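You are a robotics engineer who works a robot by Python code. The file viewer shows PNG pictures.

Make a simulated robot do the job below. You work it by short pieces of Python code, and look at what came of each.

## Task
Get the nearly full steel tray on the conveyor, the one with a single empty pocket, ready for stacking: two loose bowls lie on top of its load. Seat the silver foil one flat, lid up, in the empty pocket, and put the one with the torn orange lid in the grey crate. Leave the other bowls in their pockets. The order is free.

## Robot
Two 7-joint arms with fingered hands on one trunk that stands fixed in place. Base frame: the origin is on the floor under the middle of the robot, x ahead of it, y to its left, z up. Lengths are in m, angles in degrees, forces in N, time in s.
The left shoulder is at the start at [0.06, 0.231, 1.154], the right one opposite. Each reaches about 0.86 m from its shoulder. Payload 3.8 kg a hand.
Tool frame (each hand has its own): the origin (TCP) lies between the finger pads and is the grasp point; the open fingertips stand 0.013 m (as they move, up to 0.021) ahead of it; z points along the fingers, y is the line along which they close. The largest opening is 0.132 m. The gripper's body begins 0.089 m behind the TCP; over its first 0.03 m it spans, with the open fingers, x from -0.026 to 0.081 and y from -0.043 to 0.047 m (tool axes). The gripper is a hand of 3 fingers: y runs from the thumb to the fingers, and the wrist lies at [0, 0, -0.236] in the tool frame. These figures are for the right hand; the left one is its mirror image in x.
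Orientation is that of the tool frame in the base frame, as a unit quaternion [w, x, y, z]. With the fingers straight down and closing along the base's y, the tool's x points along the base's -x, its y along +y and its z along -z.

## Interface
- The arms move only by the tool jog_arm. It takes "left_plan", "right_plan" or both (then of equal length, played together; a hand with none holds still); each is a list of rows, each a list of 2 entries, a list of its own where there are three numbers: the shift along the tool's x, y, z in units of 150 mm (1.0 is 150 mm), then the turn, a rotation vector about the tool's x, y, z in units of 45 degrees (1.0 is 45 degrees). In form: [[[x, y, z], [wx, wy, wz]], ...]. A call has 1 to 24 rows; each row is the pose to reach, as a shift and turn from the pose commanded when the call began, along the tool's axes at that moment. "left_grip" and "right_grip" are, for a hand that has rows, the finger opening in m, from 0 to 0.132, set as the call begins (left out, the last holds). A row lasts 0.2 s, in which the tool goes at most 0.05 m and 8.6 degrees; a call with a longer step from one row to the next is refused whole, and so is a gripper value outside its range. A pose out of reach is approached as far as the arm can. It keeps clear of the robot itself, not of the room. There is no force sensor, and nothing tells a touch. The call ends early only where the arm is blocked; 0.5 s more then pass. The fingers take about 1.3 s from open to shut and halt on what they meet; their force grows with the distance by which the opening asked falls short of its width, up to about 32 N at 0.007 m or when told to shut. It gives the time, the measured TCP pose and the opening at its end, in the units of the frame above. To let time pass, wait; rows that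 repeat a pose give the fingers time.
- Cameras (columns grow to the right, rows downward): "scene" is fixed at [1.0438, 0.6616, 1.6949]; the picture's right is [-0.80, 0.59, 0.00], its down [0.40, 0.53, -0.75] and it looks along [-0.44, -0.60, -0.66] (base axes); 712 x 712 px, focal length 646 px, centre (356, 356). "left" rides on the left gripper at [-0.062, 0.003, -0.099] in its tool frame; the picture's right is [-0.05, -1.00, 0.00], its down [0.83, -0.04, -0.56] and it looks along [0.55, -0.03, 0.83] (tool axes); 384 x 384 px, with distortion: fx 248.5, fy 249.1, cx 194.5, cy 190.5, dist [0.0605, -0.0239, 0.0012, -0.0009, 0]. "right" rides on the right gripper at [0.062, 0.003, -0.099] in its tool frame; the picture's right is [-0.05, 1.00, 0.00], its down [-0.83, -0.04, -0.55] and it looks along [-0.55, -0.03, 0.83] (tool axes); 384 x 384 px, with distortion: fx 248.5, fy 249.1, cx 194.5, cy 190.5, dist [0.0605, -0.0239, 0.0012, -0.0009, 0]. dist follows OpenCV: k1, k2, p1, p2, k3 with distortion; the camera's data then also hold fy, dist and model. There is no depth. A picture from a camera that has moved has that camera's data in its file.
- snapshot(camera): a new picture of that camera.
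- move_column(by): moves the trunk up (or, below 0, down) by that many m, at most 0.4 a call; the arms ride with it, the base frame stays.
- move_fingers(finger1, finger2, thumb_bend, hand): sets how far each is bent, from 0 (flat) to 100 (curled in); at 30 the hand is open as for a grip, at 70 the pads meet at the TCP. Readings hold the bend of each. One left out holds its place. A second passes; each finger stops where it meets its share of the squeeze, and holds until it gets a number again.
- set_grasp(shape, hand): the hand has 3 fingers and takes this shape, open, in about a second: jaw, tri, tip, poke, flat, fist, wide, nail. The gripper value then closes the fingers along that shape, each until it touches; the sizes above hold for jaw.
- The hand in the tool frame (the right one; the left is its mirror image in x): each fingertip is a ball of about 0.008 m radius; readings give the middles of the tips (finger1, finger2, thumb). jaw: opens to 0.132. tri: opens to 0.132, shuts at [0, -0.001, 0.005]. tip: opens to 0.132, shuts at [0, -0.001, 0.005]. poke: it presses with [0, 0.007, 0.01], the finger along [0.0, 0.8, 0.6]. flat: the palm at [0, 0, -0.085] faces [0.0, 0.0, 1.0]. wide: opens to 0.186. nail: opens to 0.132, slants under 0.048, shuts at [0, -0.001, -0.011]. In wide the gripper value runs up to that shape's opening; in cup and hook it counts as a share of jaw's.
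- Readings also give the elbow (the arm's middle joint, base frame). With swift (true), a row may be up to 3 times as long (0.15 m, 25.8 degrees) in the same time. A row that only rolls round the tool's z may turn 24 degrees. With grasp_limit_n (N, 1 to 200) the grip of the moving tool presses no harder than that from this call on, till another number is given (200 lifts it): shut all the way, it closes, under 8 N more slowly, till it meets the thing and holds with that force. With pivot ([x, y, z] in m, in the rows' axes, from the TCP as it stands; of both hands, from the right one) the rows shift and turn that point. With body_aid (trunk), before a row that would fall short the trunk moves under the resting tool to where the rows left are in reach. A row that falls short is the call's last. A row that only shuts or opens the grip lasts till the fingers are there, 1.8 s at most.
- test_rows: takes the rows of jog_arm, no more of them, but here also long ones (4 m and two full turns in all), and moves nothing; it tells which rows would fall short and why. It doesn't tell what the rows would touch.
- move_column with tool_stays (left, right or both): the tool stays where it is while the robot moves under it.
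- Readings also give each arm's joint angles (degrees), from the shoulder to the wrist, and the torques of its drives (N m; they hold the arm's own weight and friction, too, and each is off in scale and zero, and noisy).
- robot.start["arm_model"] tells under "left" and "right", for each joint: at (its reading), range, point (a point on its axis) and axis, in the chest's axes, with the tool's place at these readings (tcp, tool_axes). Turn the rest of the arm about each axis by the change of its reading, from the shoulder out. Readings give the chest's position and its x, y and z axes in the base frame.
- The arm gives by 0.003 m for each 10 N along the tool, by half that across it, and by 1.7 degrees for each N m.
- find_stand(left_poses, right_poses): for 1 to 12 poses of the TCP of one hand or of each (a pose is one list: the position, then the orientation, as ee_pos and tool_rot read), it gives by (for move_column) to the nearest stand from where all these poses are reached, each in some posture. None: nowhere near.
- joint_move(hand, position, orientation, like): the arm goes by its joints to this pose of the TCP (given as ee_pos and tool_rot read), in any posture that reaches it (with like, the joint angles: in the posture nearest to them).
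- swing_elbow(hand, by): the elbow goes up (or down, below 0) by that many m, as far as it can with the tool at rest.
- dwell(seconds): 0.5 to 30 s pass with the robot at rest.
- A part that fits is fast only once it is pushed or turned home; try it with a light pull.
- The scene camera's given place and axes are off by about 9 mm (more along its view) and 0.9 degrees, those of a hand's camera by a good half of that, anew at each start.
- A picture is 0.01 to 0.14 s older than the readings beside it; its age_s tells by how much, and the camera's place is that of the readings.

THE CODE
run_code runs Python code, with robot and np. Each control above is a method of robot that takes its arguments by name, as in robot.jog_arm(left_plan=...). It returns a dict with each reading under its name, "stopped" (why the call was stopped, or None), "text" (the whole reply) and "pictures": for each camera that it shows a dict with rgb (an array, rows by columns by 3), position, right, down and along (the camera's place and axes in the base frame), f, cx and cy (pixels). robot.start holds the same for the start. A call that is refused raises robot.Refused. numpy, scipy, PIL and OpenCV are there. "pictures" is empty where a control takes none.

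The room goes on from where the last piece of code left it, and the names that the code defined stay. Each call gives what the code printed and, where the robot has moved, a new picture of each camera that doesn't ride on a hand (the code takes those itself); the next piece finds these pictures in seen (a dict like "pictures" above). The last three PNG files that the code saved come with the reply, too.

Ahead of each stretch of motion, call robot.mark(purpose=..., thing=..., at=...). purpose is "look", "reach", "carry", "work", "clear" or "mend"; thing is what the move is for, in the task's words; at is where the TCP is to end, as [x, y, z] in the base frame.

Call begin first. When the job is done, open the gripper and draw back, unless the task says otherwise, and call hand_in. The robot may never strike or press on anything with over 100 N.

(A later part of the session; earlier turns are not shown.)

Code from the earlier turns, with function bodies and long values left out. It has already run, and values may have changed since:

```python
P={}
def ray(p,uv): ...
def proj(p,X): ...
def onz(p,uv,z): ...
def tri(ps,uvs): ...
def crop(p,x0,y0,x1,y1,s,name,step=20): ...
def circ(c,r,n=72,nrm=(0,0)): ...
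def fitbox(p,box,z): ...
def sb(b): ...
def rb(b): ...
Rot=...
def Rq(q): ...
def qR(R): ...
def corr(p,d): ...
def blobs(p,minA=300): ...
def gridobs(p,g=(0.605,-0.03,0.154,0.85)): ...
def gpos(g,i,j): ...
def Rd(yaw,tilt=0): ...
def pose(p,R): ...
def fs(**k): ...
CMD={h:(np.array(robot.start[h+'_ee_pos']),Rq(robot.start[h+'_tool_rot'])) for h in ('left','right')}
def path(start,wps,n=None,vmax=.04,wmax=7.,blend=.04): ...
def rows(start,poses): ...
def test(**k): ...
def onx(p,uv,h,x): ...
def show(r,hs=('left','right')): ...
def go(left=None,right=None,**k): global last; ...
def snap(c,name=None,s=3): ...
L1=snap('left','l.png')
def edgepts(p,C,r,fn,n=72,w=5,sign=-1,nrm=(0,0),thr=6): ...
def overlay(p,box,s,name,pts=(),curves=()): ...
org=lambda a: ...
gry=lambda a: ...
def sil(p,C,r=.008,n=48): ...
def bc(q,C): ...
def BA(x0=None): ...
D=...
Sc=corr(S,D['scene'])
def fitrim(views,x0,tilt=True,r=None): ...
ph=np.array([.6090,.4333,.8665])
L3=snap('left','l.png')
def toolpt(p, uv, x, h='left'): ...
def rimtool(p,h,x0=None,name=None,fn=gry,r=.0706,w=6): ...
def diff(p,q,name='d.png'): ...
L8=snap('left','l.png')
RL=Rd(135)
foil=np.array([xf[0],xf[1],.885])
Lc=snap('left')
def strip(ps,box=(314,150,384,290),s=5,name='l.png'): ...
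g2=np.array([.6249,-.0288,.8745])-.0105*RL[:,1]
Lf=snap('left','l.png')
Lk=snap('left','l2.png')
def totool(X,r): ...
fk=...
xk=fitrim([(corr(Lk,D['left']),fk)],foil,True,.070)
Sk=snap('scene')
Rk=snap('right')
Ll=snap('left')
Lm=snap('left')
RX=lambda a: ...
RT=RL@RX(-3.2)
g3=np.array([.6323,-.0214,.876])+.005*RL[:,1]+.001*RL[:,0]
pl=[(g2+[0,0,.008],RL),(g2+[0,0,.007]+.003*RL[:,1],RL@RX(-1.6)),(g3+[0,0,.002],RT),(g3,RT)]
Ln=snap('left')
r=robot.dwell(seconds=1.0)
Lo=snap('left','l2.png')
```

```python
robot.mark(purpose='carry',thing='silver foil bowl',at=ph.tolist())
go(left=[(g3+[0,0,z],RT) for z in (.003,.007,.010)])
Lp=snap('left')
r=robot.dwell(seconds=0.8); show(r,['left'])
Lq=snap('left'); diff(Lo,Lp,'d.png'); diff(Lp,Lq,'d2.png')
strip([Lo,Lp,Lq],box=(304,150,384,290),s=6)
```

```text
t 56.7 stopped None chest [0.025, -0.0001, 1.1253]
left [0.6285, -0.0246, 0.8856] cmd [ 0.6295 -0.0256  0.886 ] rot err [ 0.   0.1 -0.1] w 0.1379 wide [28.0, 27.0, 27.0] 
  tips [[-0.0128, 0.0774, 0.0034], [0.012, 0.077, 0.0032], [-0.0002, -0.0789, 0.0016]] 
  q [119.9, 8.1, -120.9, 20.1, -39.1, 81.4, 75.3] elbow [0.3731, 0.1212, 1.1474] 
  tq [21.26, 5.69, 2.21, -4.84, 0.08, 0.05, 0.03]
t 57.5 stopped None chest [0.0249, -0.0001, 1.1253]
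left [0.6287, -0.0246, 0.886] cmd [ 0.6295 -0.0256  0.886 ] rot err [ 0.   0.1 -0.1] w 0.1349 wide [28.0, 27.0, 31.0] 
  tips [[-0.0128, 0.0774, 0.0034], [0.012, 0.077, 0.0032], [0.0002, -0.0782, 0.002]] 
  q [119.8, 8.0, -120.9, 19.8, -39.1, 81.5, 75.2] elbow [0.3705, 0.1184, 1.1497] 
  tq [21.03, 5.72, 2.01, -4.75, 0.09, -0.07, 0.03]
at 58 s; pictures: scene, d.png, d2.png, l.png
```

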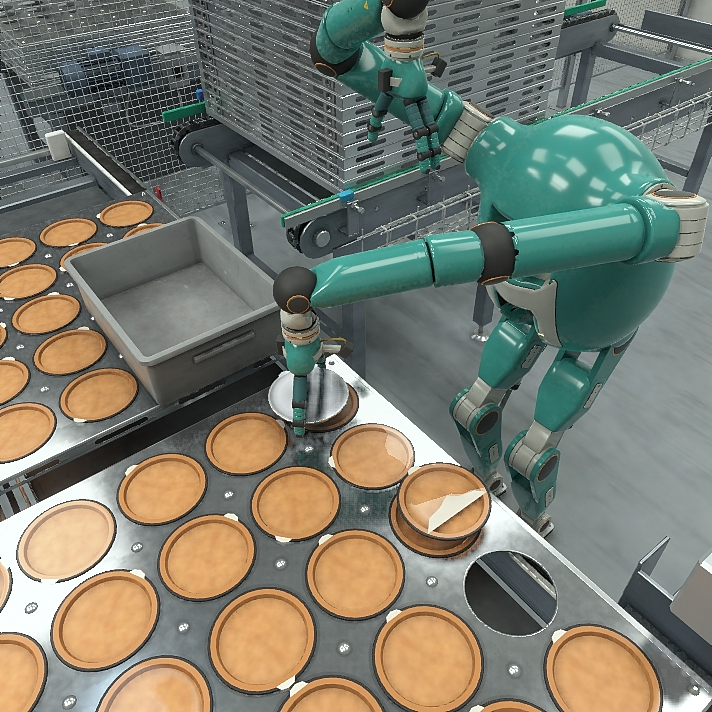

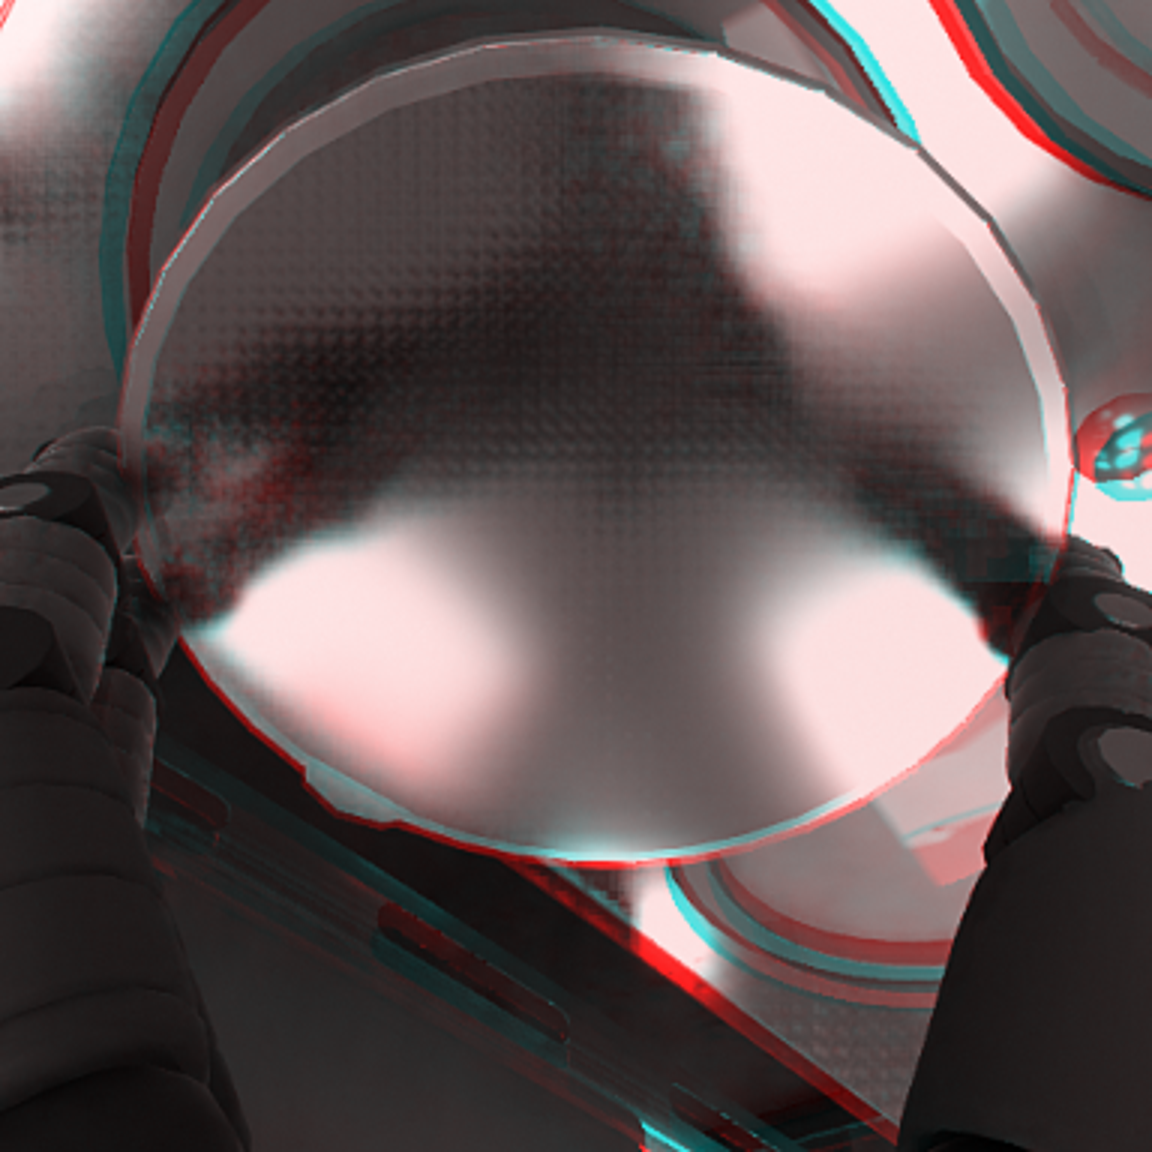

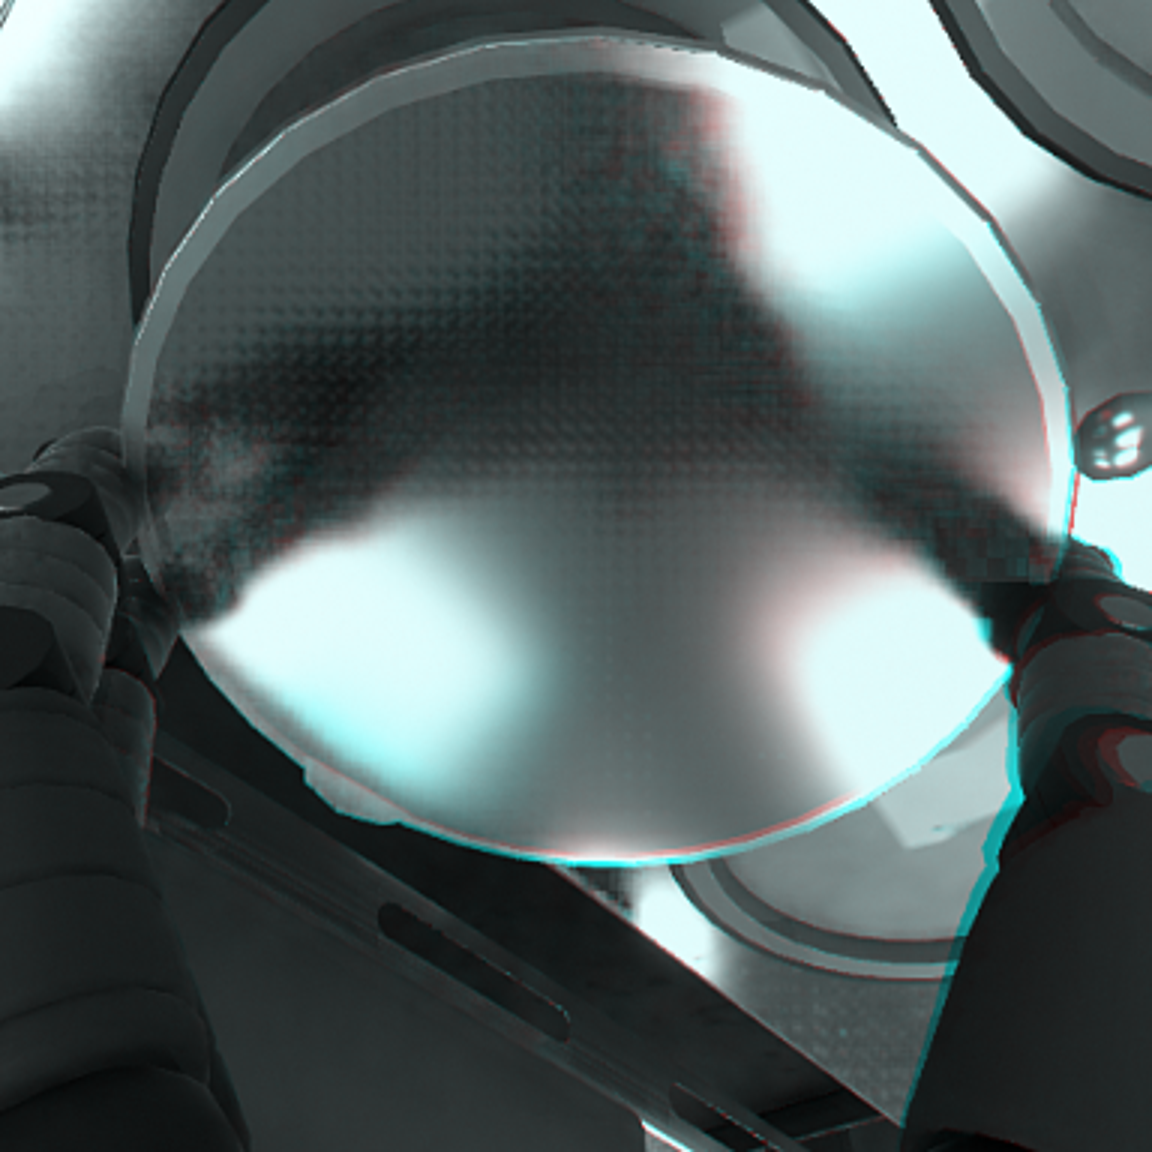

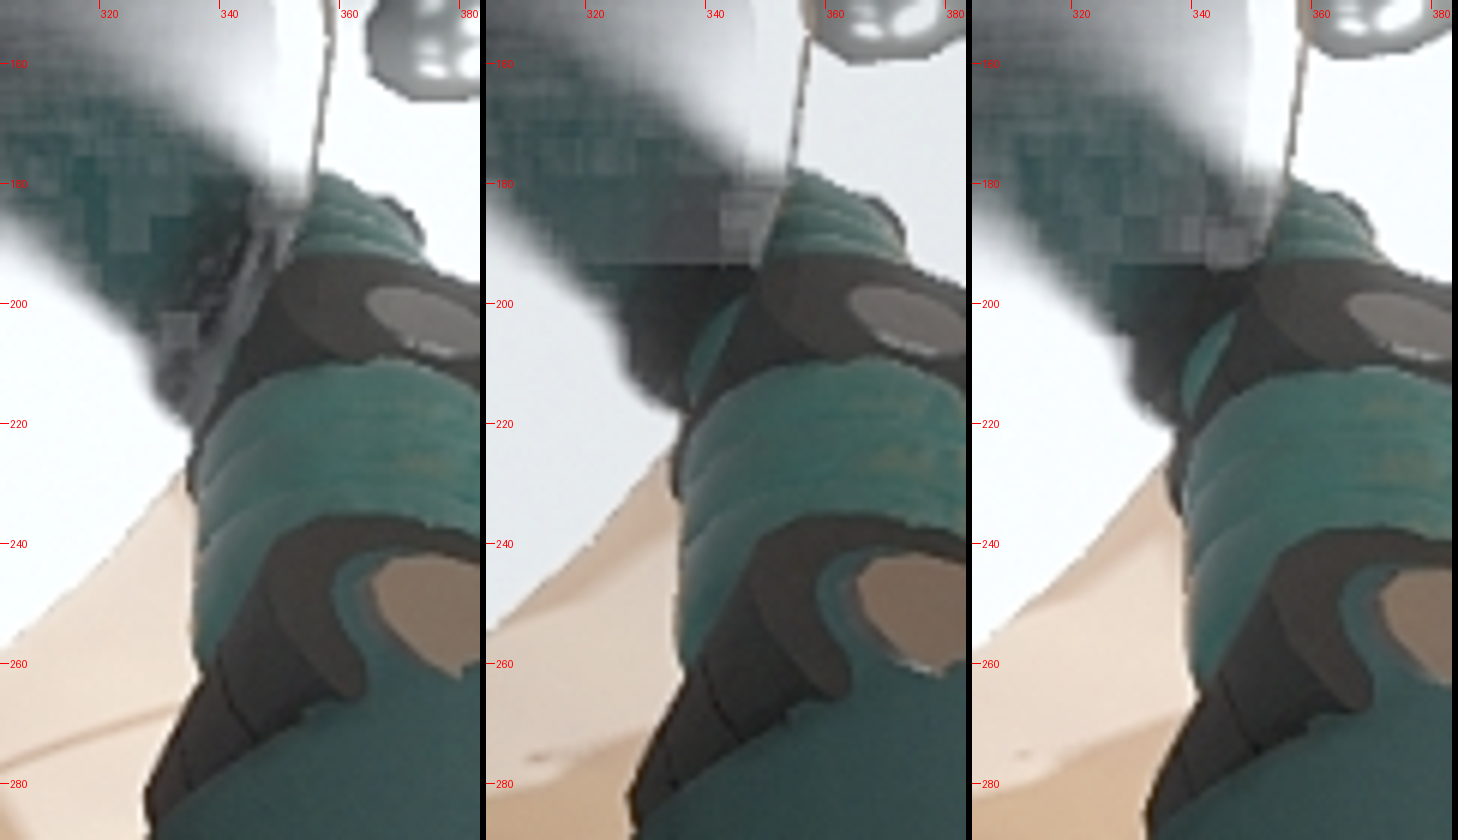

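```python
r=robot.dwell(seconds=1.5); show(r,['left'])
Lr=snap('left'); diff(Lq,Lr,'d2.png')
strip([Lp,Lq,Lr],box=(304,150,384,290),s=6)
```

```text
t 59.0 stopped None chest [0.0249, -0.0001, 1.1253]
left [0.6287, -0.0246, 0.8859] cmd [ 0.6295 -0.0256  0.886 ] rot err [ 0.   0.1 -0.1] w 0.1349 wide [28.0, 27.0, 31.0] 
  tips [[-0.0128, 0.0774, 0.0034], [0.012, 0.077, 0.0032], [0.0002, -0.0782, 0.002]] 
  q [119.8, 8.0, -120.9, 19.8, -39.1, 81.5, 75.2] elbow [0.3733, 0.1173, 1.1479] 
  tq [21.39, 5.93, 1.75, -4.71, 0.06, 0.01, 0.1]
at 59 s; pictures: scene, d2.png, l.png
```

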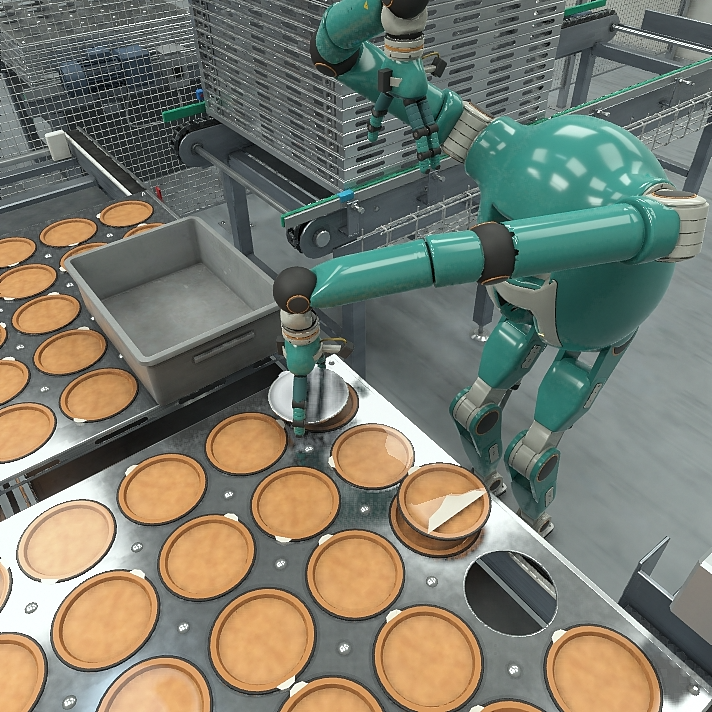

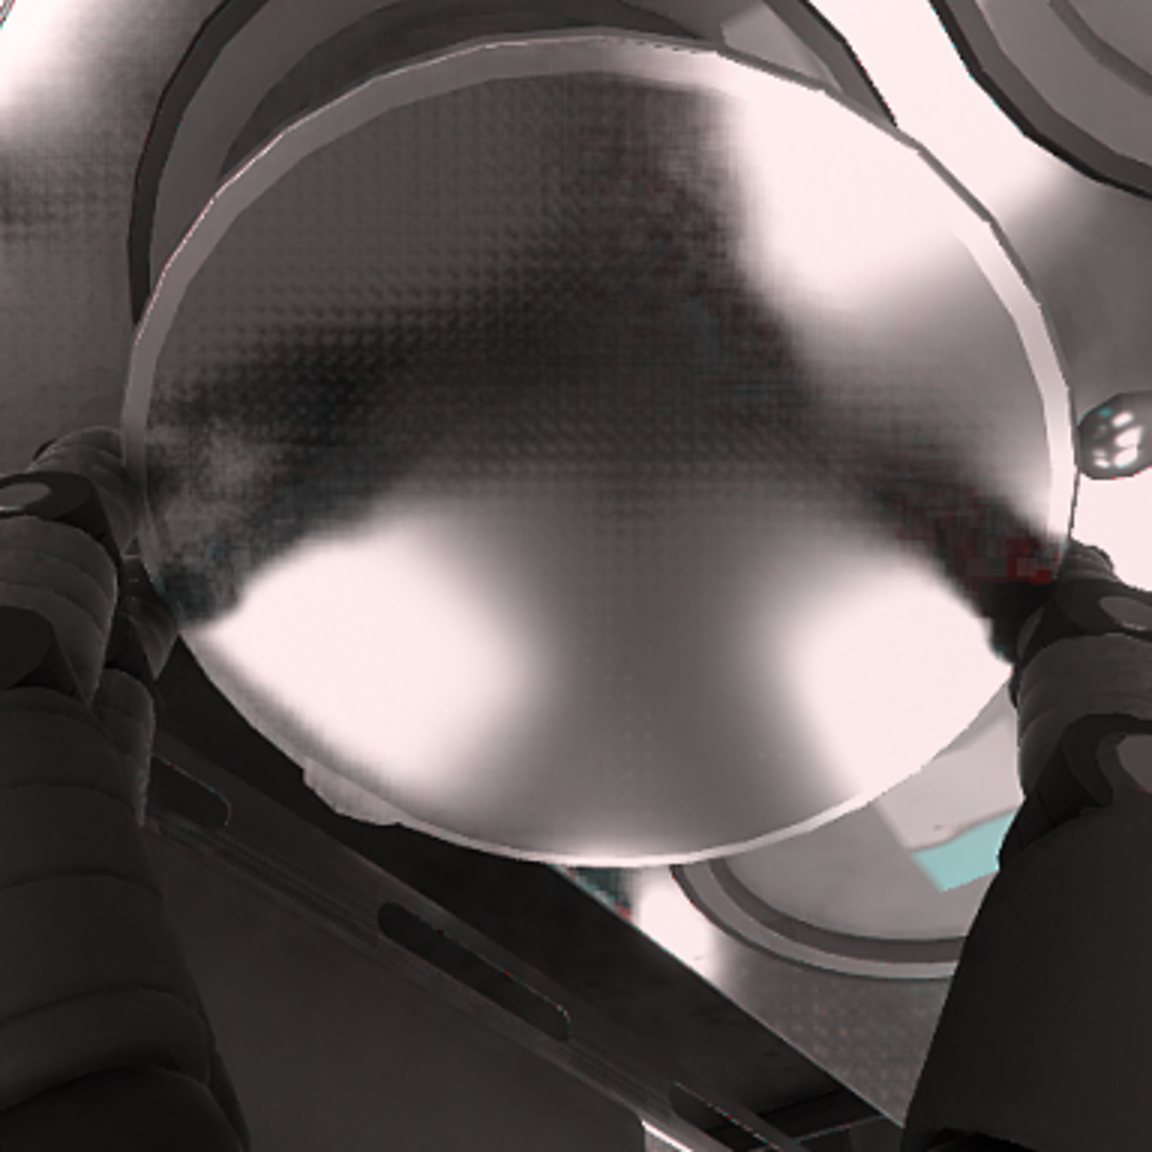

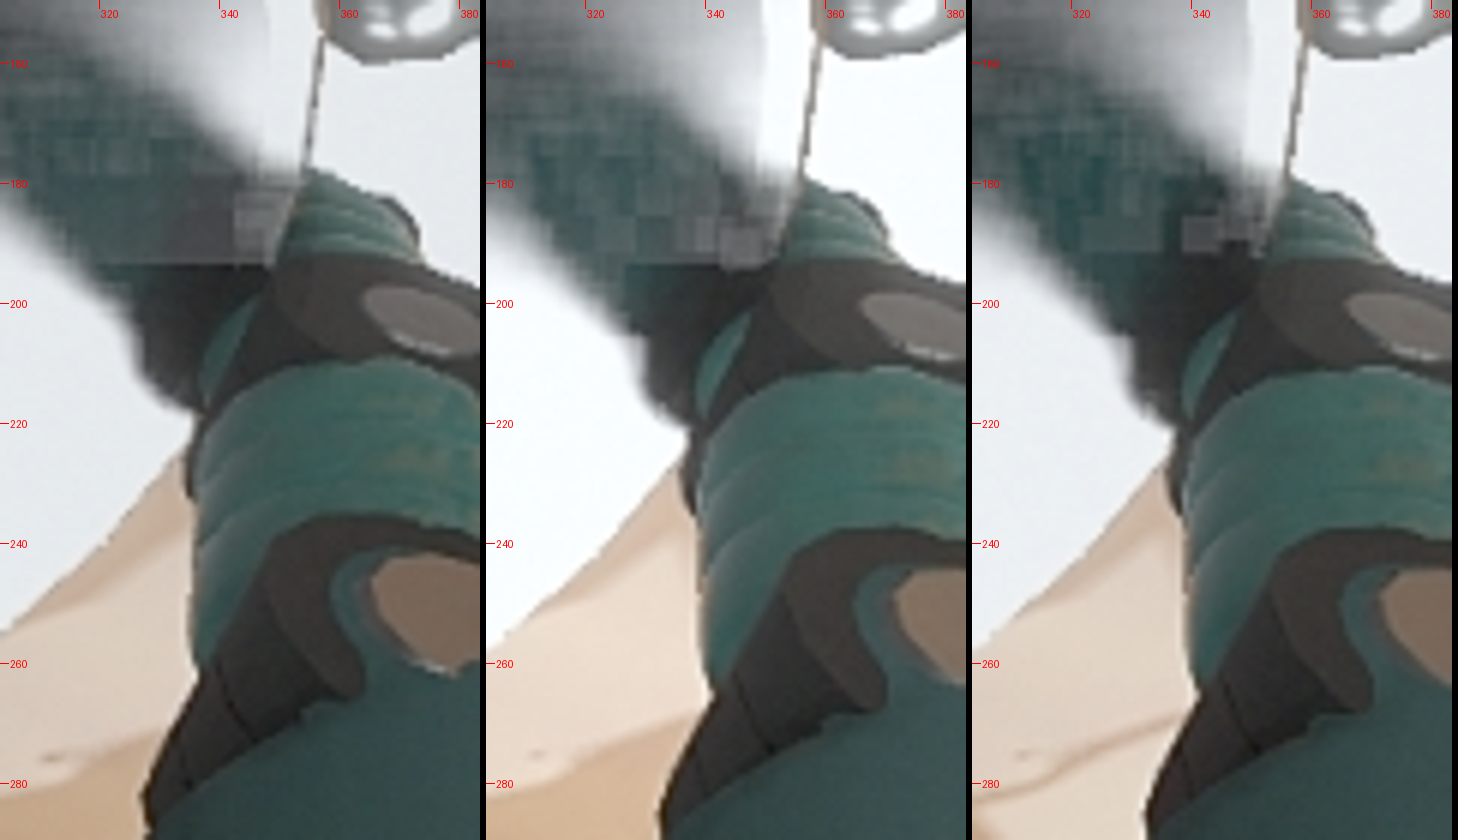

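```python
L8c=corr(L8,D['left'])
eh=edgepts(L8c,[.6084,.4329,.8545],.0625,gry,n=90,w=3,sign=1,thr=10)
eh=eh[(eh[:,1]<165)|(eh[:,1]>220)]
xh=fitrim([(L8c,eh)],[.6084,.4329,.8545],False,.0625)
print('flap',tri([L8c,Sc],[(672/3,962/3),(486,491)]),tri([L8c,Sc],[(738/3,969/3),(474.5,489.5)]),tri([L8c,Sc],[(832/3,945/3),(458.5,495.5)]))
Lr0=Lr
robot.mark(purpose='carry',thing='silver foil bowl',at=ph.tolist())
pl=path(CMD['left'],[(np.array([.618,.06,.893]),RT),(np.array([.613,.115,.908]),RT)],vmax=.02,blend=.02)
print(len(pl),np.array([p for p,R in pl]).round(3)[:,1:].tolist())
go(left=pl)
Ls=snap('left'); diff(Lr0,Ls,'d2.png'); strip([Lr0,Ls],box=(304,150,384,290),s=6)
```

```text
[0.6083 0.4331 0.8547 0.0625 0.     0.    ] rms 0.66
flap (array([0.53177251, 0.3101277 , 0.8854976 ]), [np.float64(0.0002561404586956655), np.float64(0.0002561404586958813)]) (array([0.54557184, 0.29866508, 0.88808917]), [np.float64(0.0006683668560616586), np.float64(0.0006683668560616118)]) (array([0.57212132, 0.29184181, 0.88825224]), [np.float64(0.0003723509966373104), np.float64(0.0003723509966372538)])
10 [[-0.022, 0.886], [-0.009, 0.887], [0.009, 0.889], [0.027, 0.89], [0.045, 0.892], [0.063, 0.895], [0.081, 0.899], [0.099, 0.904], [0.111, 0.907], [0.115, 0.908]]
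t 61.5 stopped None chest [0.0249, -0.0001, 1.1253]
left [0.6129, 0.1154, 0.908] cmd [0.613 0.115 0.908] rot err [ 0.   0.1 -0.1] w 0.1379 wide [28.0, 27.0, 30.0] 
  tips [[-0.0128, 0.0774, 0.0034], [0.012, 0.077, 0.0032], [-0.0001, -0.0782, 0.003]] 
  q [128.8, 37.3, -123.7, 61.3, -43.6, 67.8, 77.7] elbow [0.3779, 0.2611, 1.2431] 
  tq [20.21, 4.4, 4.23, -4.19, 0.04, 0.06, 0.03]
at 61 s; pictures: scene, d2.png, l.png
```

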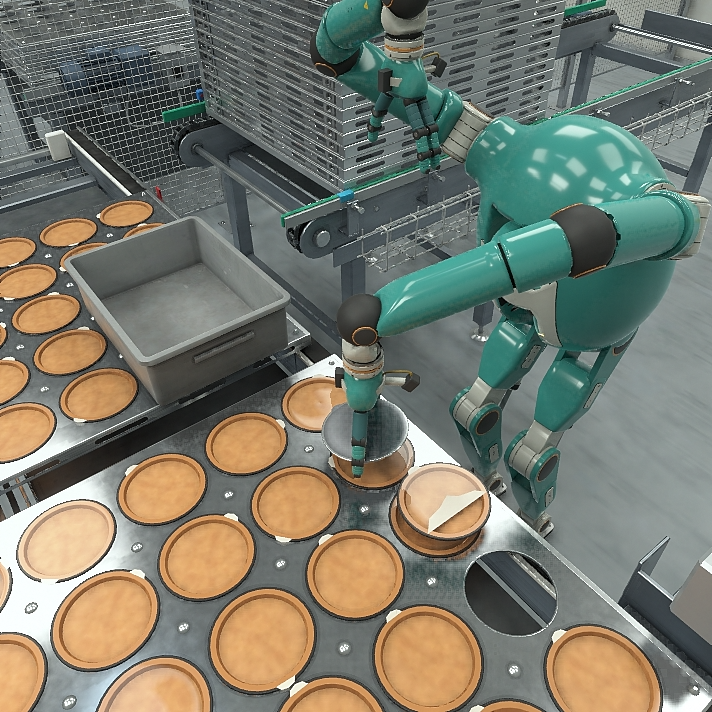

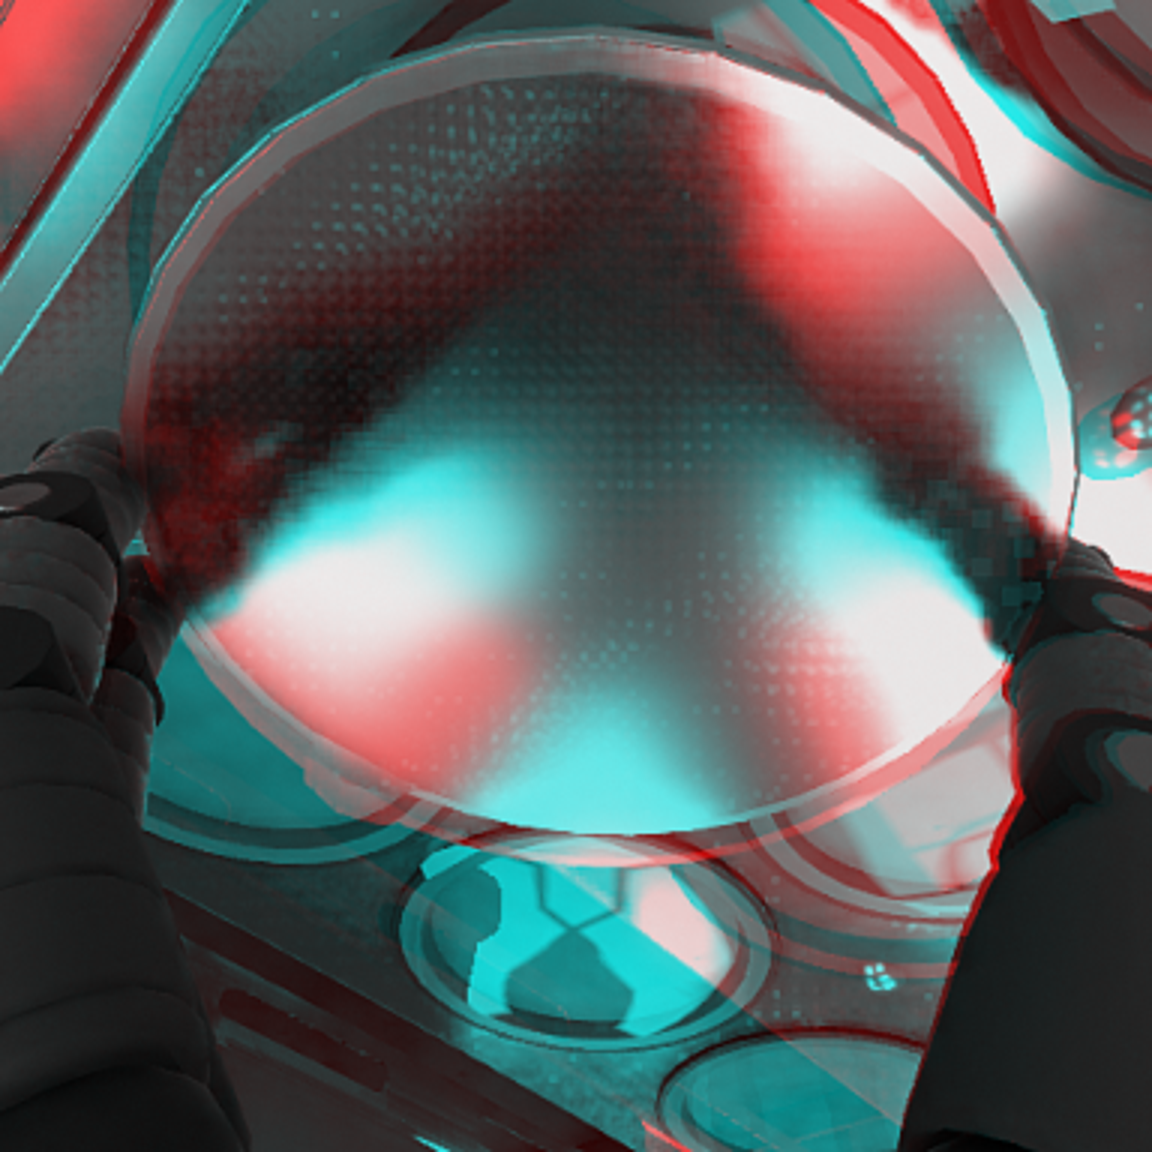

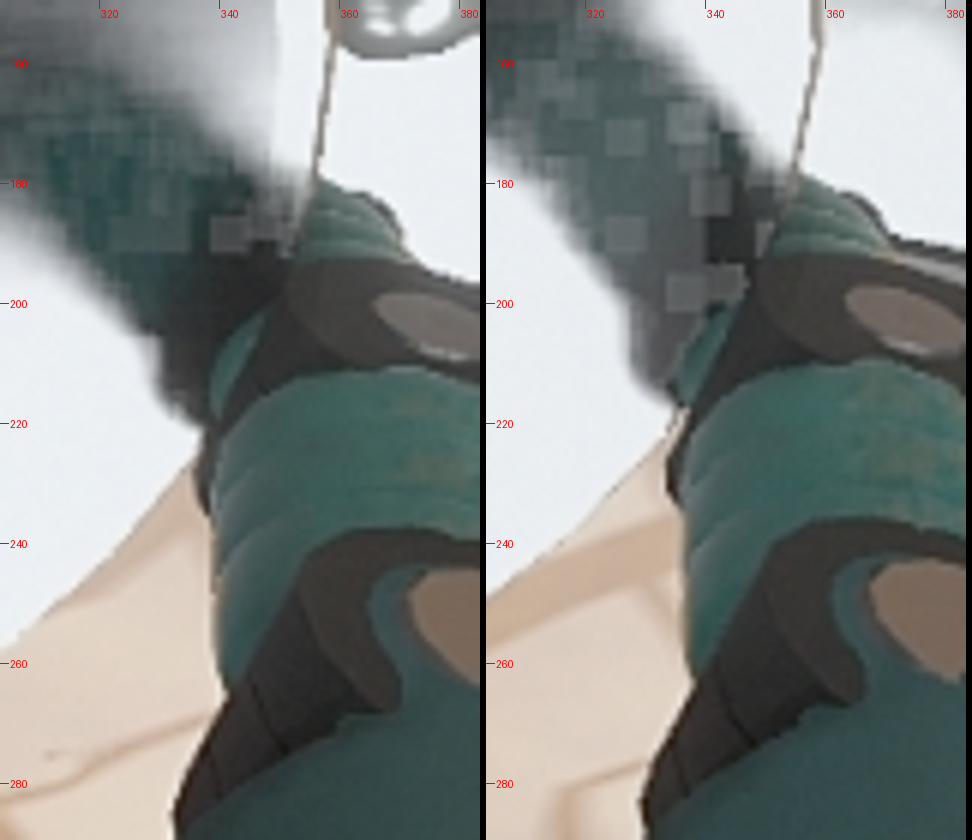

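```python
crop(Ls,0,0,384,384,3,'l.png')
strip([Lo,Lr0,Ls],box=(0,120,90,250),s=6,name='l2.png')
Ss=snap('scene'); crop(Ss,300,370,430,500,9,'s.png',10)
```

```text
at 61 s; pictures: l.png, l2.png, s.png
```

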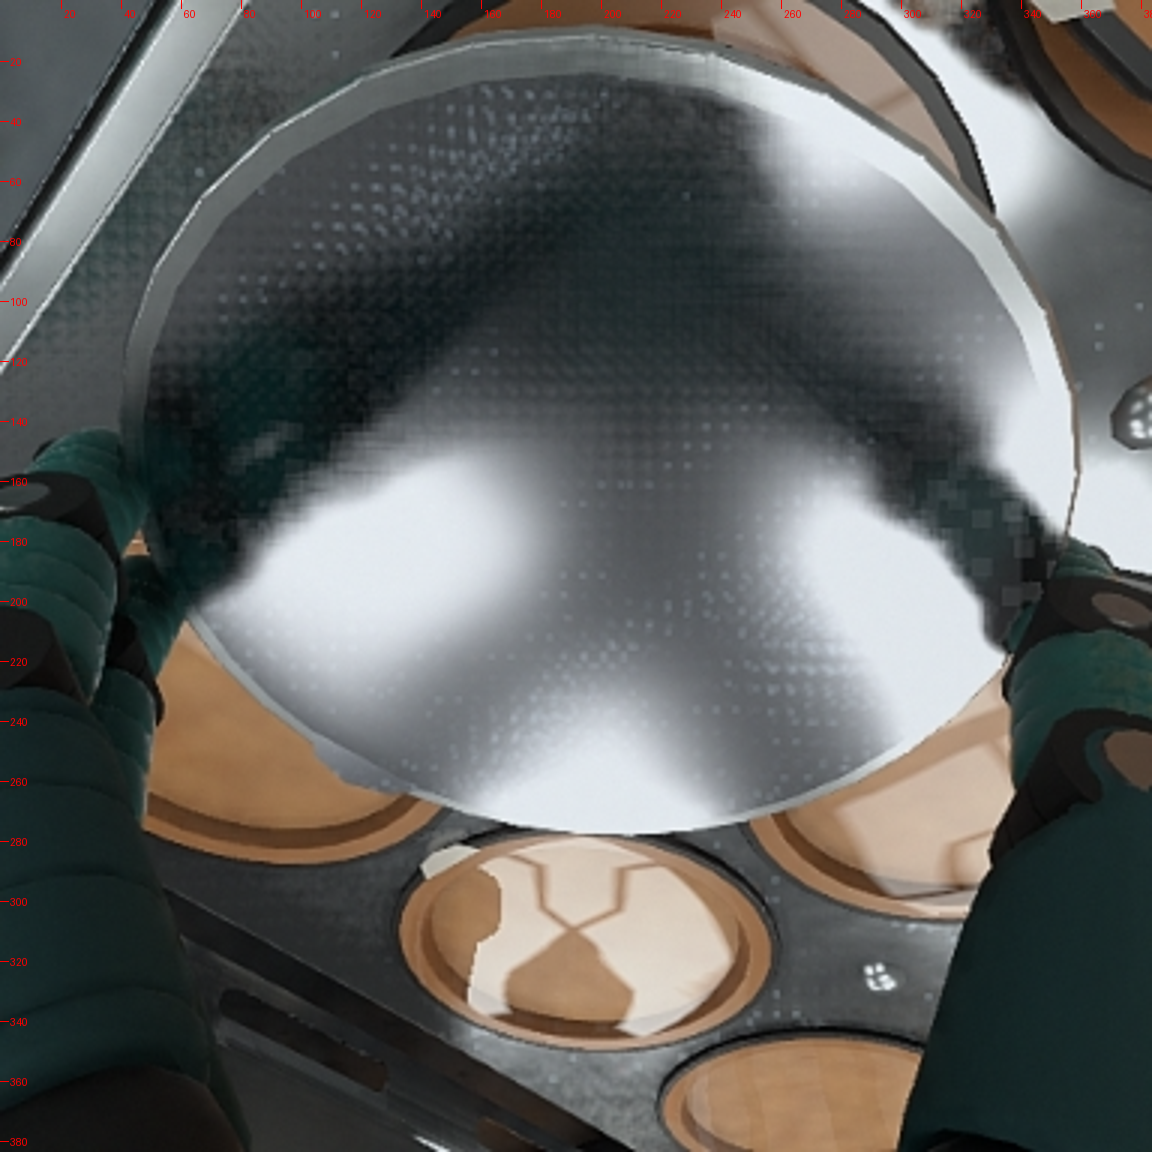

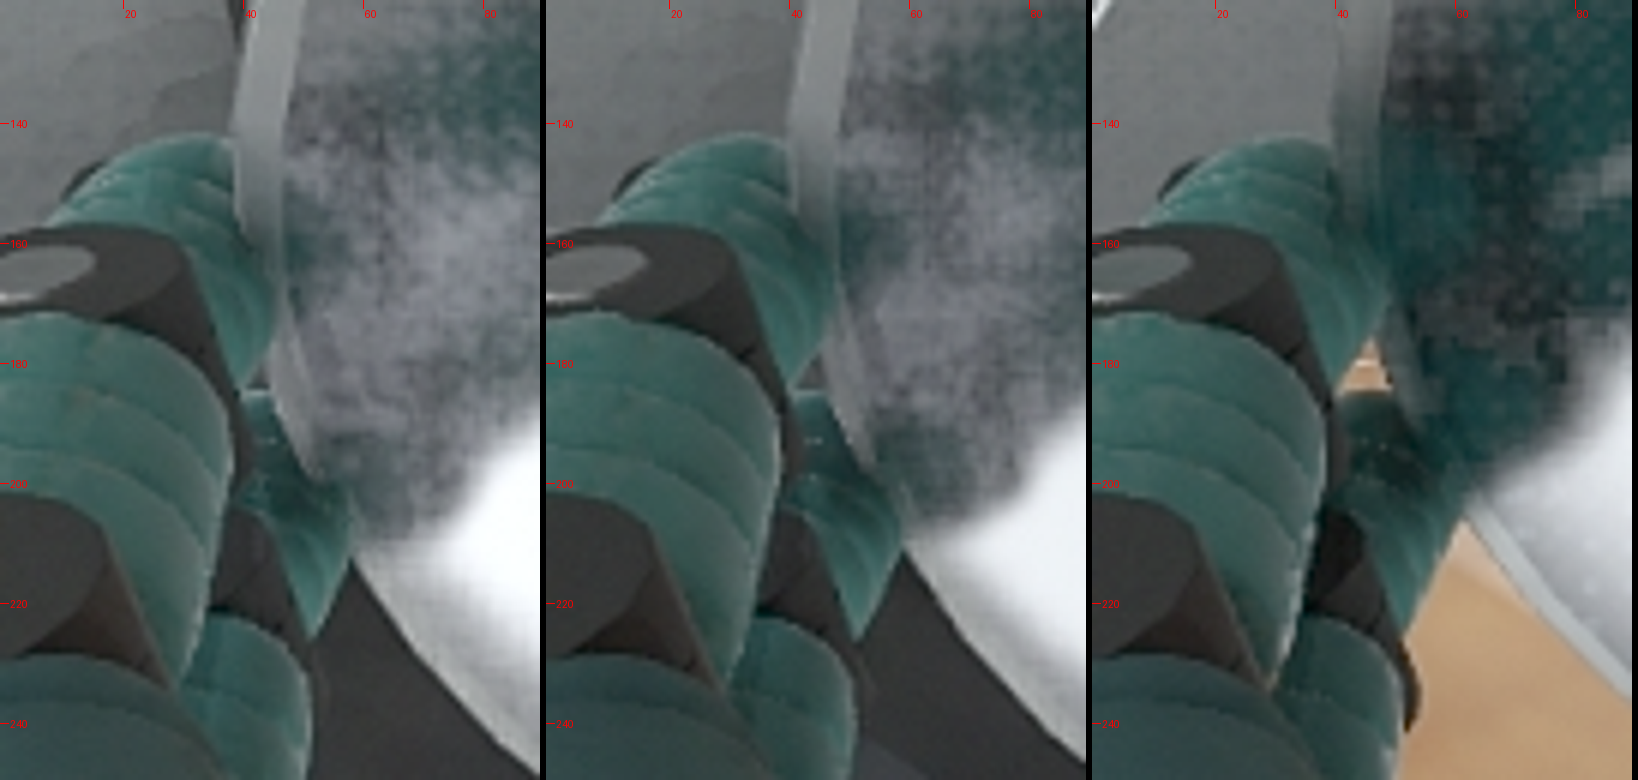

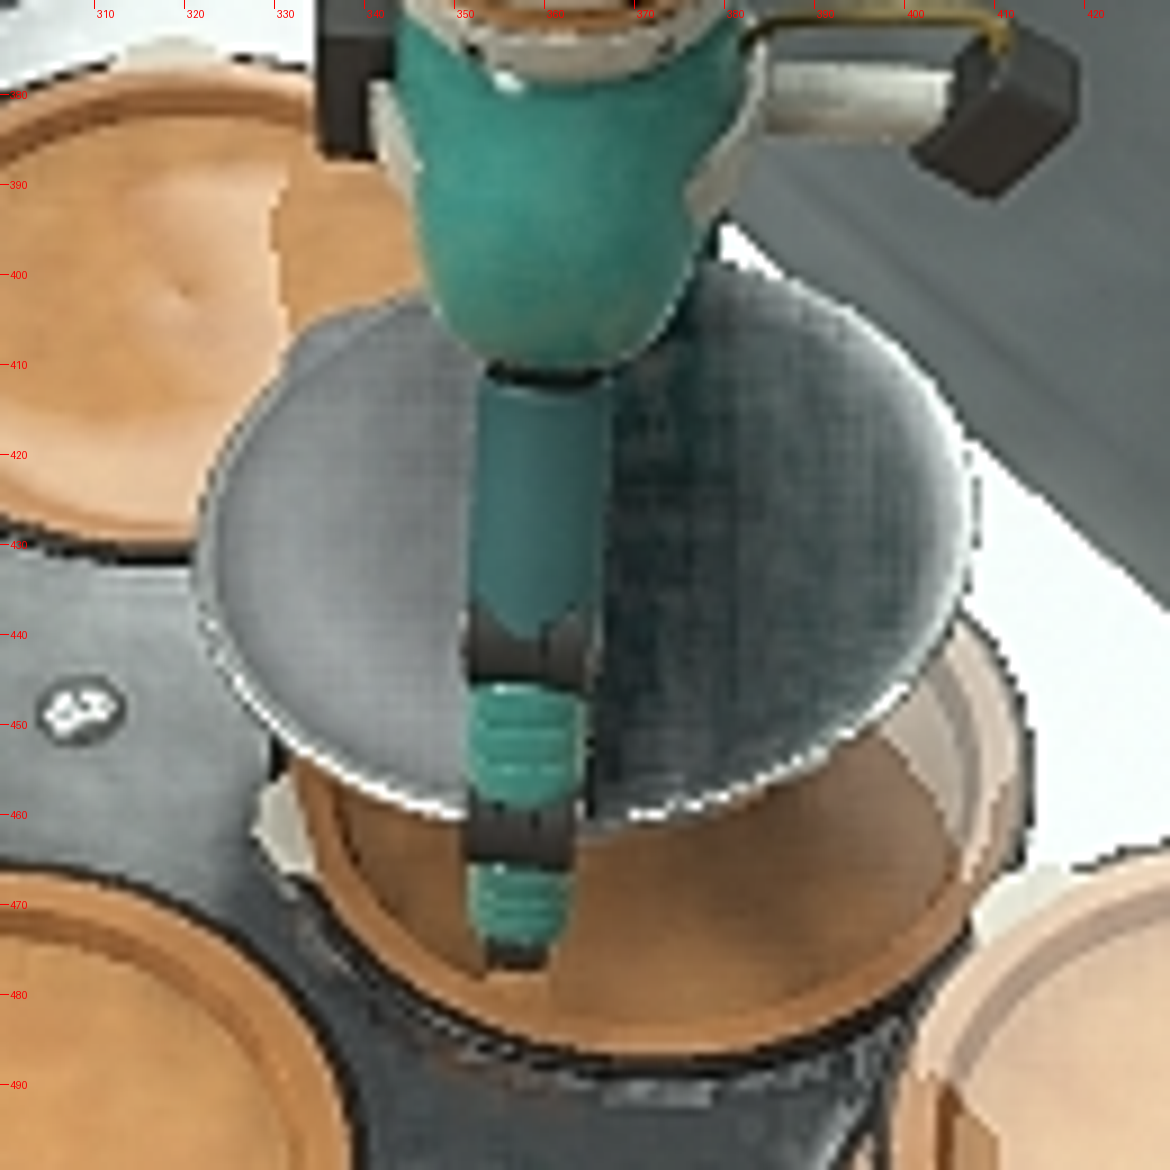

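```python
def campose(p,h):
    A=np.stack([p['right'],p['down'],p['along']],1); A0=np.stack([P[h]['right'],P[h]['down'],P[h]['along']],1)
    Rs=Rq(robot.start[h+'_tool_rot']); M=Rs.T@A0; t=Rs.T@(P[h]['position']-robot.start[h+'_ee_pos'])
    R=A@np.linalg.inv(M); return p['position']-R@t,R
def rimrep(p,pts,h='left',x0=None):
    p0,R=campose(p,h)
    x=fitrim([(corr(p,D[h]),np.array(pts)/3-.5)],p0+[0,0,.008] if x0 is None else x0,True,.070)
    X=(circ(x[:3],.07,720,x[4:])-p0)@R
    out=[]
    for xx,sg in ((-.012,1),(.012,1),(0,-1)):
        m=np.where(X[:,1]*sg>0)[0]; k=m[np.abs(X[m,0]-xx).argmin()]; out.append(X[k].round(4).tolist())
    print('centre',((x[:3]-p0)@R).round(4),'at fingers/thumb',out); return x
po=[(595,37),(487,46),(380,77),(285,128),(212,195),(160,272),(128,350),(117,420),(215,690),(270,750),(420,836),(500,860),(600,871),(700,864),(800,836),(900,780),(970,718),(1072,520),(1079,470),(1071,385),(1042,303),(990,220),(918,148),(823,91),(717,53)]
ps=[(595,35),(480,42),(372,72),(273,128),(200,197),(152,272),(125,355),(122,420),(215,655),(280,722),(420,797),(500,822),(620,835),(720,826),(800,802),(900,753),(970,697),(1072,520),(1081,470),(1075,395),(1048,310),(997,225),(925,154),(828,94),(717,54)]
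rimrep(Lo,po); xs=rimrep(Ls,ps)
```

```text
[ 0.6262 -0.0239  0.8853  0.07    0.0109 -0.0019] rms 0.62
centre [-0.0009  0.0003 -0.0075] at fingers/thumb [[-0.0119, 0.0693, -0.0035], [0.0118, 0.069, -0.0037], [-0.0002, -0.0696, -0.0114]]
[ 0.6094  0.1177  0.9138  0.07   -0.0433  0.0674] rms 0.57
centre [-0.0011  0.0005 -0.0051] at fingers/thumb [[-0.012, 0.0695, -0.0012], [0.0123, 0.069, 0.0007], [0.0001, -0.0693, -0.0098]]
at 61 s; pictures: none, as the robot has not moved
```

```python
RT2=RL@RX(-2.1)
c=np.array([.6115,.118,0]); g4=c+[0,0,.8735]
robot.mark(purpose='mend',thing='silver foil bowl',at=g4.tolist())
go(left=path(CMD['left'],[(c+[0,0,.8805],RT)],n=4))
go(left=[(c+[0,0,.8805],RT),(c+[0,0,.877],RL@RX(-2.6)),(g4,RT2)],left_grip=.158)
Lt=snap('left','l.png')
```

```text
t 62.6 stopped None chest [0.0245, -0.0001, 1.1254]
left [0.6113, 0.1183, 0.8825] cmd [0.6115 0.118  0.8805] rot err [0.1 0.2 0.1] w 0.1375 wide [27.0, 27.0, 30.0] 
  tips [[-0.0128, 0.0774, 0.0034], [0.0125, 0.0785, 0.0036], [0.0006, -0.0771, 0.003]] 
  q [126.5, 37.1, -124.0, 62.0, -44.5, 65.1, 77.8] elbow [0.3761, 0.2655, 1.23] 
  tq [17.94, 4.17, 4.34, -3.52, 0.08, -0.03, 0.03]
t 64.5 stopped None chest [0.0247, -0.0001, 1.1253]
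left [0.6109, 0.1179, 0.8733] cmd [0.6115 0.118  0.8735] rot err [-0.2 -0.2 -0.1] w 0.1578 wide [18.0, 18.0, 9.0] 
  tips [[-0.0132, 0.0864, -0.0028], [0.0118, 0.0872, -0.0036], [-0.0002, -0.088, -0.0039]] 
  q [126.3, 36.6, -124.7, 62.9, -45.5, 63.6, 79.0] elbow [0.3799, 0.2623, 1.2277] 
  tq [19.64, 4.41, 3.81, -2.92, -0.06, -0.07, 0.1]
at 65 s; pictures: scene, l.png
```

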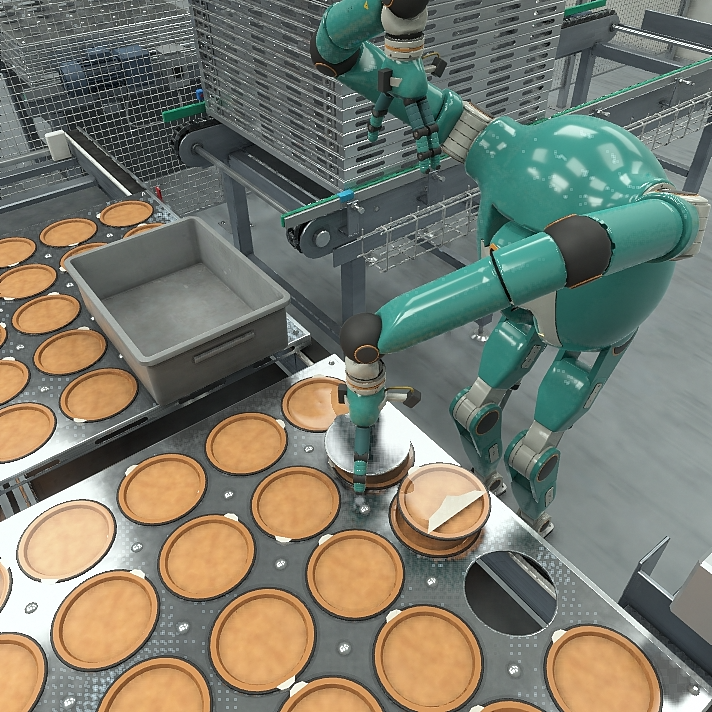

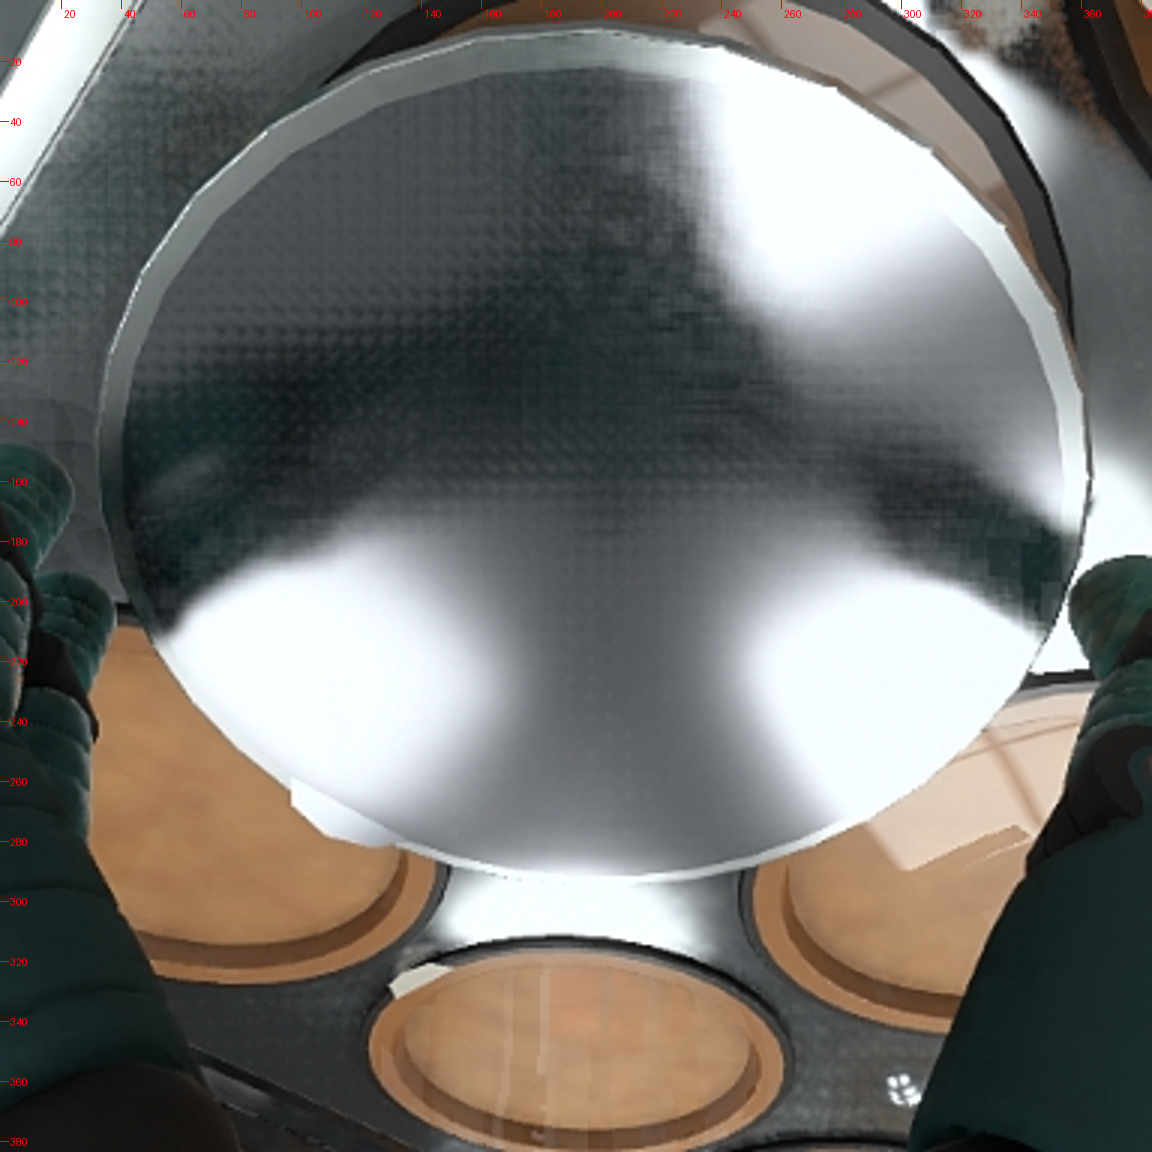

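```python
go(left=[CMD['left']],left_grip=0.0,grasp_limit_n=6)
r=robot.dwell(seconds=1.0); show(r,['left'])
Lu=snap('left')
robot.mark(purpose='carry',thing='silver foil bowl',at=ph.tolist())
go(left=[(g4+[0,0,z],RT2) for z in (.003,.007,.010,.011)])
Lv=snap('left')
r=robot.dwell(seconds=0.8); show(r,['left'])
Lw=snap('left'); diff(Lu,Lv,'d.png'); diff(Lv,Lw,'d2.png')
strip([Lu,Lv,Lw],box=(304,150,384,290),s=6)
```

```text
t 66.2 stopped None chest [0.0246, -0.0002, 1.1253]
left [0.6098, 0.1171, 0.8745] cmd [0.6115 0.118  0.8735] rot err [-0.2 -0.1 -0.1] w 0.139 wide [26.0, 27.0, 26.0] 
  tips [[-0.012, 0.0788, 0.0027], [0.0114, 0.0766, 0.003], [0.0005, -0.0794, 0.0026]] 
  q [126.3, 36.6, -124.7, 62.9, -45.5, 63.7, 79.0] elbow [0.3799, 0.2623, 1.2277] 
  tq [18.27, 4.07, 3.04, -3.44, -0.11, 0.17, 0.04]
t 67.2 stopped None chest [0.0246, -0.0002, 1.1253]
left [0.6098, 0.1172, 0.8745] cmd [0.6115 0.118  0.8735] rot err [-0.2 -0.2 -0.1] w 0.1388 wide [26.0, 27.0, 26.0] 
  tips [[-0.012, 0.0788, 0.0027], [0.0119, 0.0779, 0.0025], [0.0005, -0.0794, 0.0026]] 
  q [126.3, 36.6, -124.7, 62.8, -45.5, 63.8, 78.9] elbow [0.3799, 0.2623, 1.2277] 
  tq [17.67, 4.12, 3.54, -3.02, -0.08, 0.13, 0.05]
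t 68.2 stopped None chest [0.0249, 0.0, 1.1253]
left [0.6105, 0.1174, 0.8857] cmd [0.6115 0.118  0.8845] rot err [-0.2 -0.1 -0.1] w 0.1384 wide [27.0, 27.0, 26.0] 
  tips [[-0.0119, 0.0779, 0.0046], [0.0126, 0.077, 0.0029], [0.0005, -0.0794, 0.0026]] 
  q [127.3, 37.1, -124.4, 62.8, -45.3, 64.9, 78.8] elbow [0.3782, 0.2654, 1.2329] 
  tq [20.66, 4.91, 4.07, -3.87, 0.07, 0.03, 0.06]
t 69.0 stopped None chest [0.025, -0.0001, 1.1253]
left [0.6106, 0.1175, 0.8856] cmd [0.6115 0.118  0.8845] rot err [-0.2 -0.2 -0.1] w 0.1384 wide [27.0, 27.0, 26.0] 
  tips [[-0.0119, 0.0779, 0.0046], [0.0126, 0.077, 0.0029], [0.0005, -0.0794, 0.0026]] 
  q [127.3, 37.0, -124.4, 62.8, -45.3, 64.9, 78.8] elbow [0.3782, 0.2654, 1.2329] 
  tq [20.22, 4.24, 4.28, -4.11, 0.01, 0.03, 0.02]
at 69 s; pictures: scene, d.png, d2.png, l.png
```

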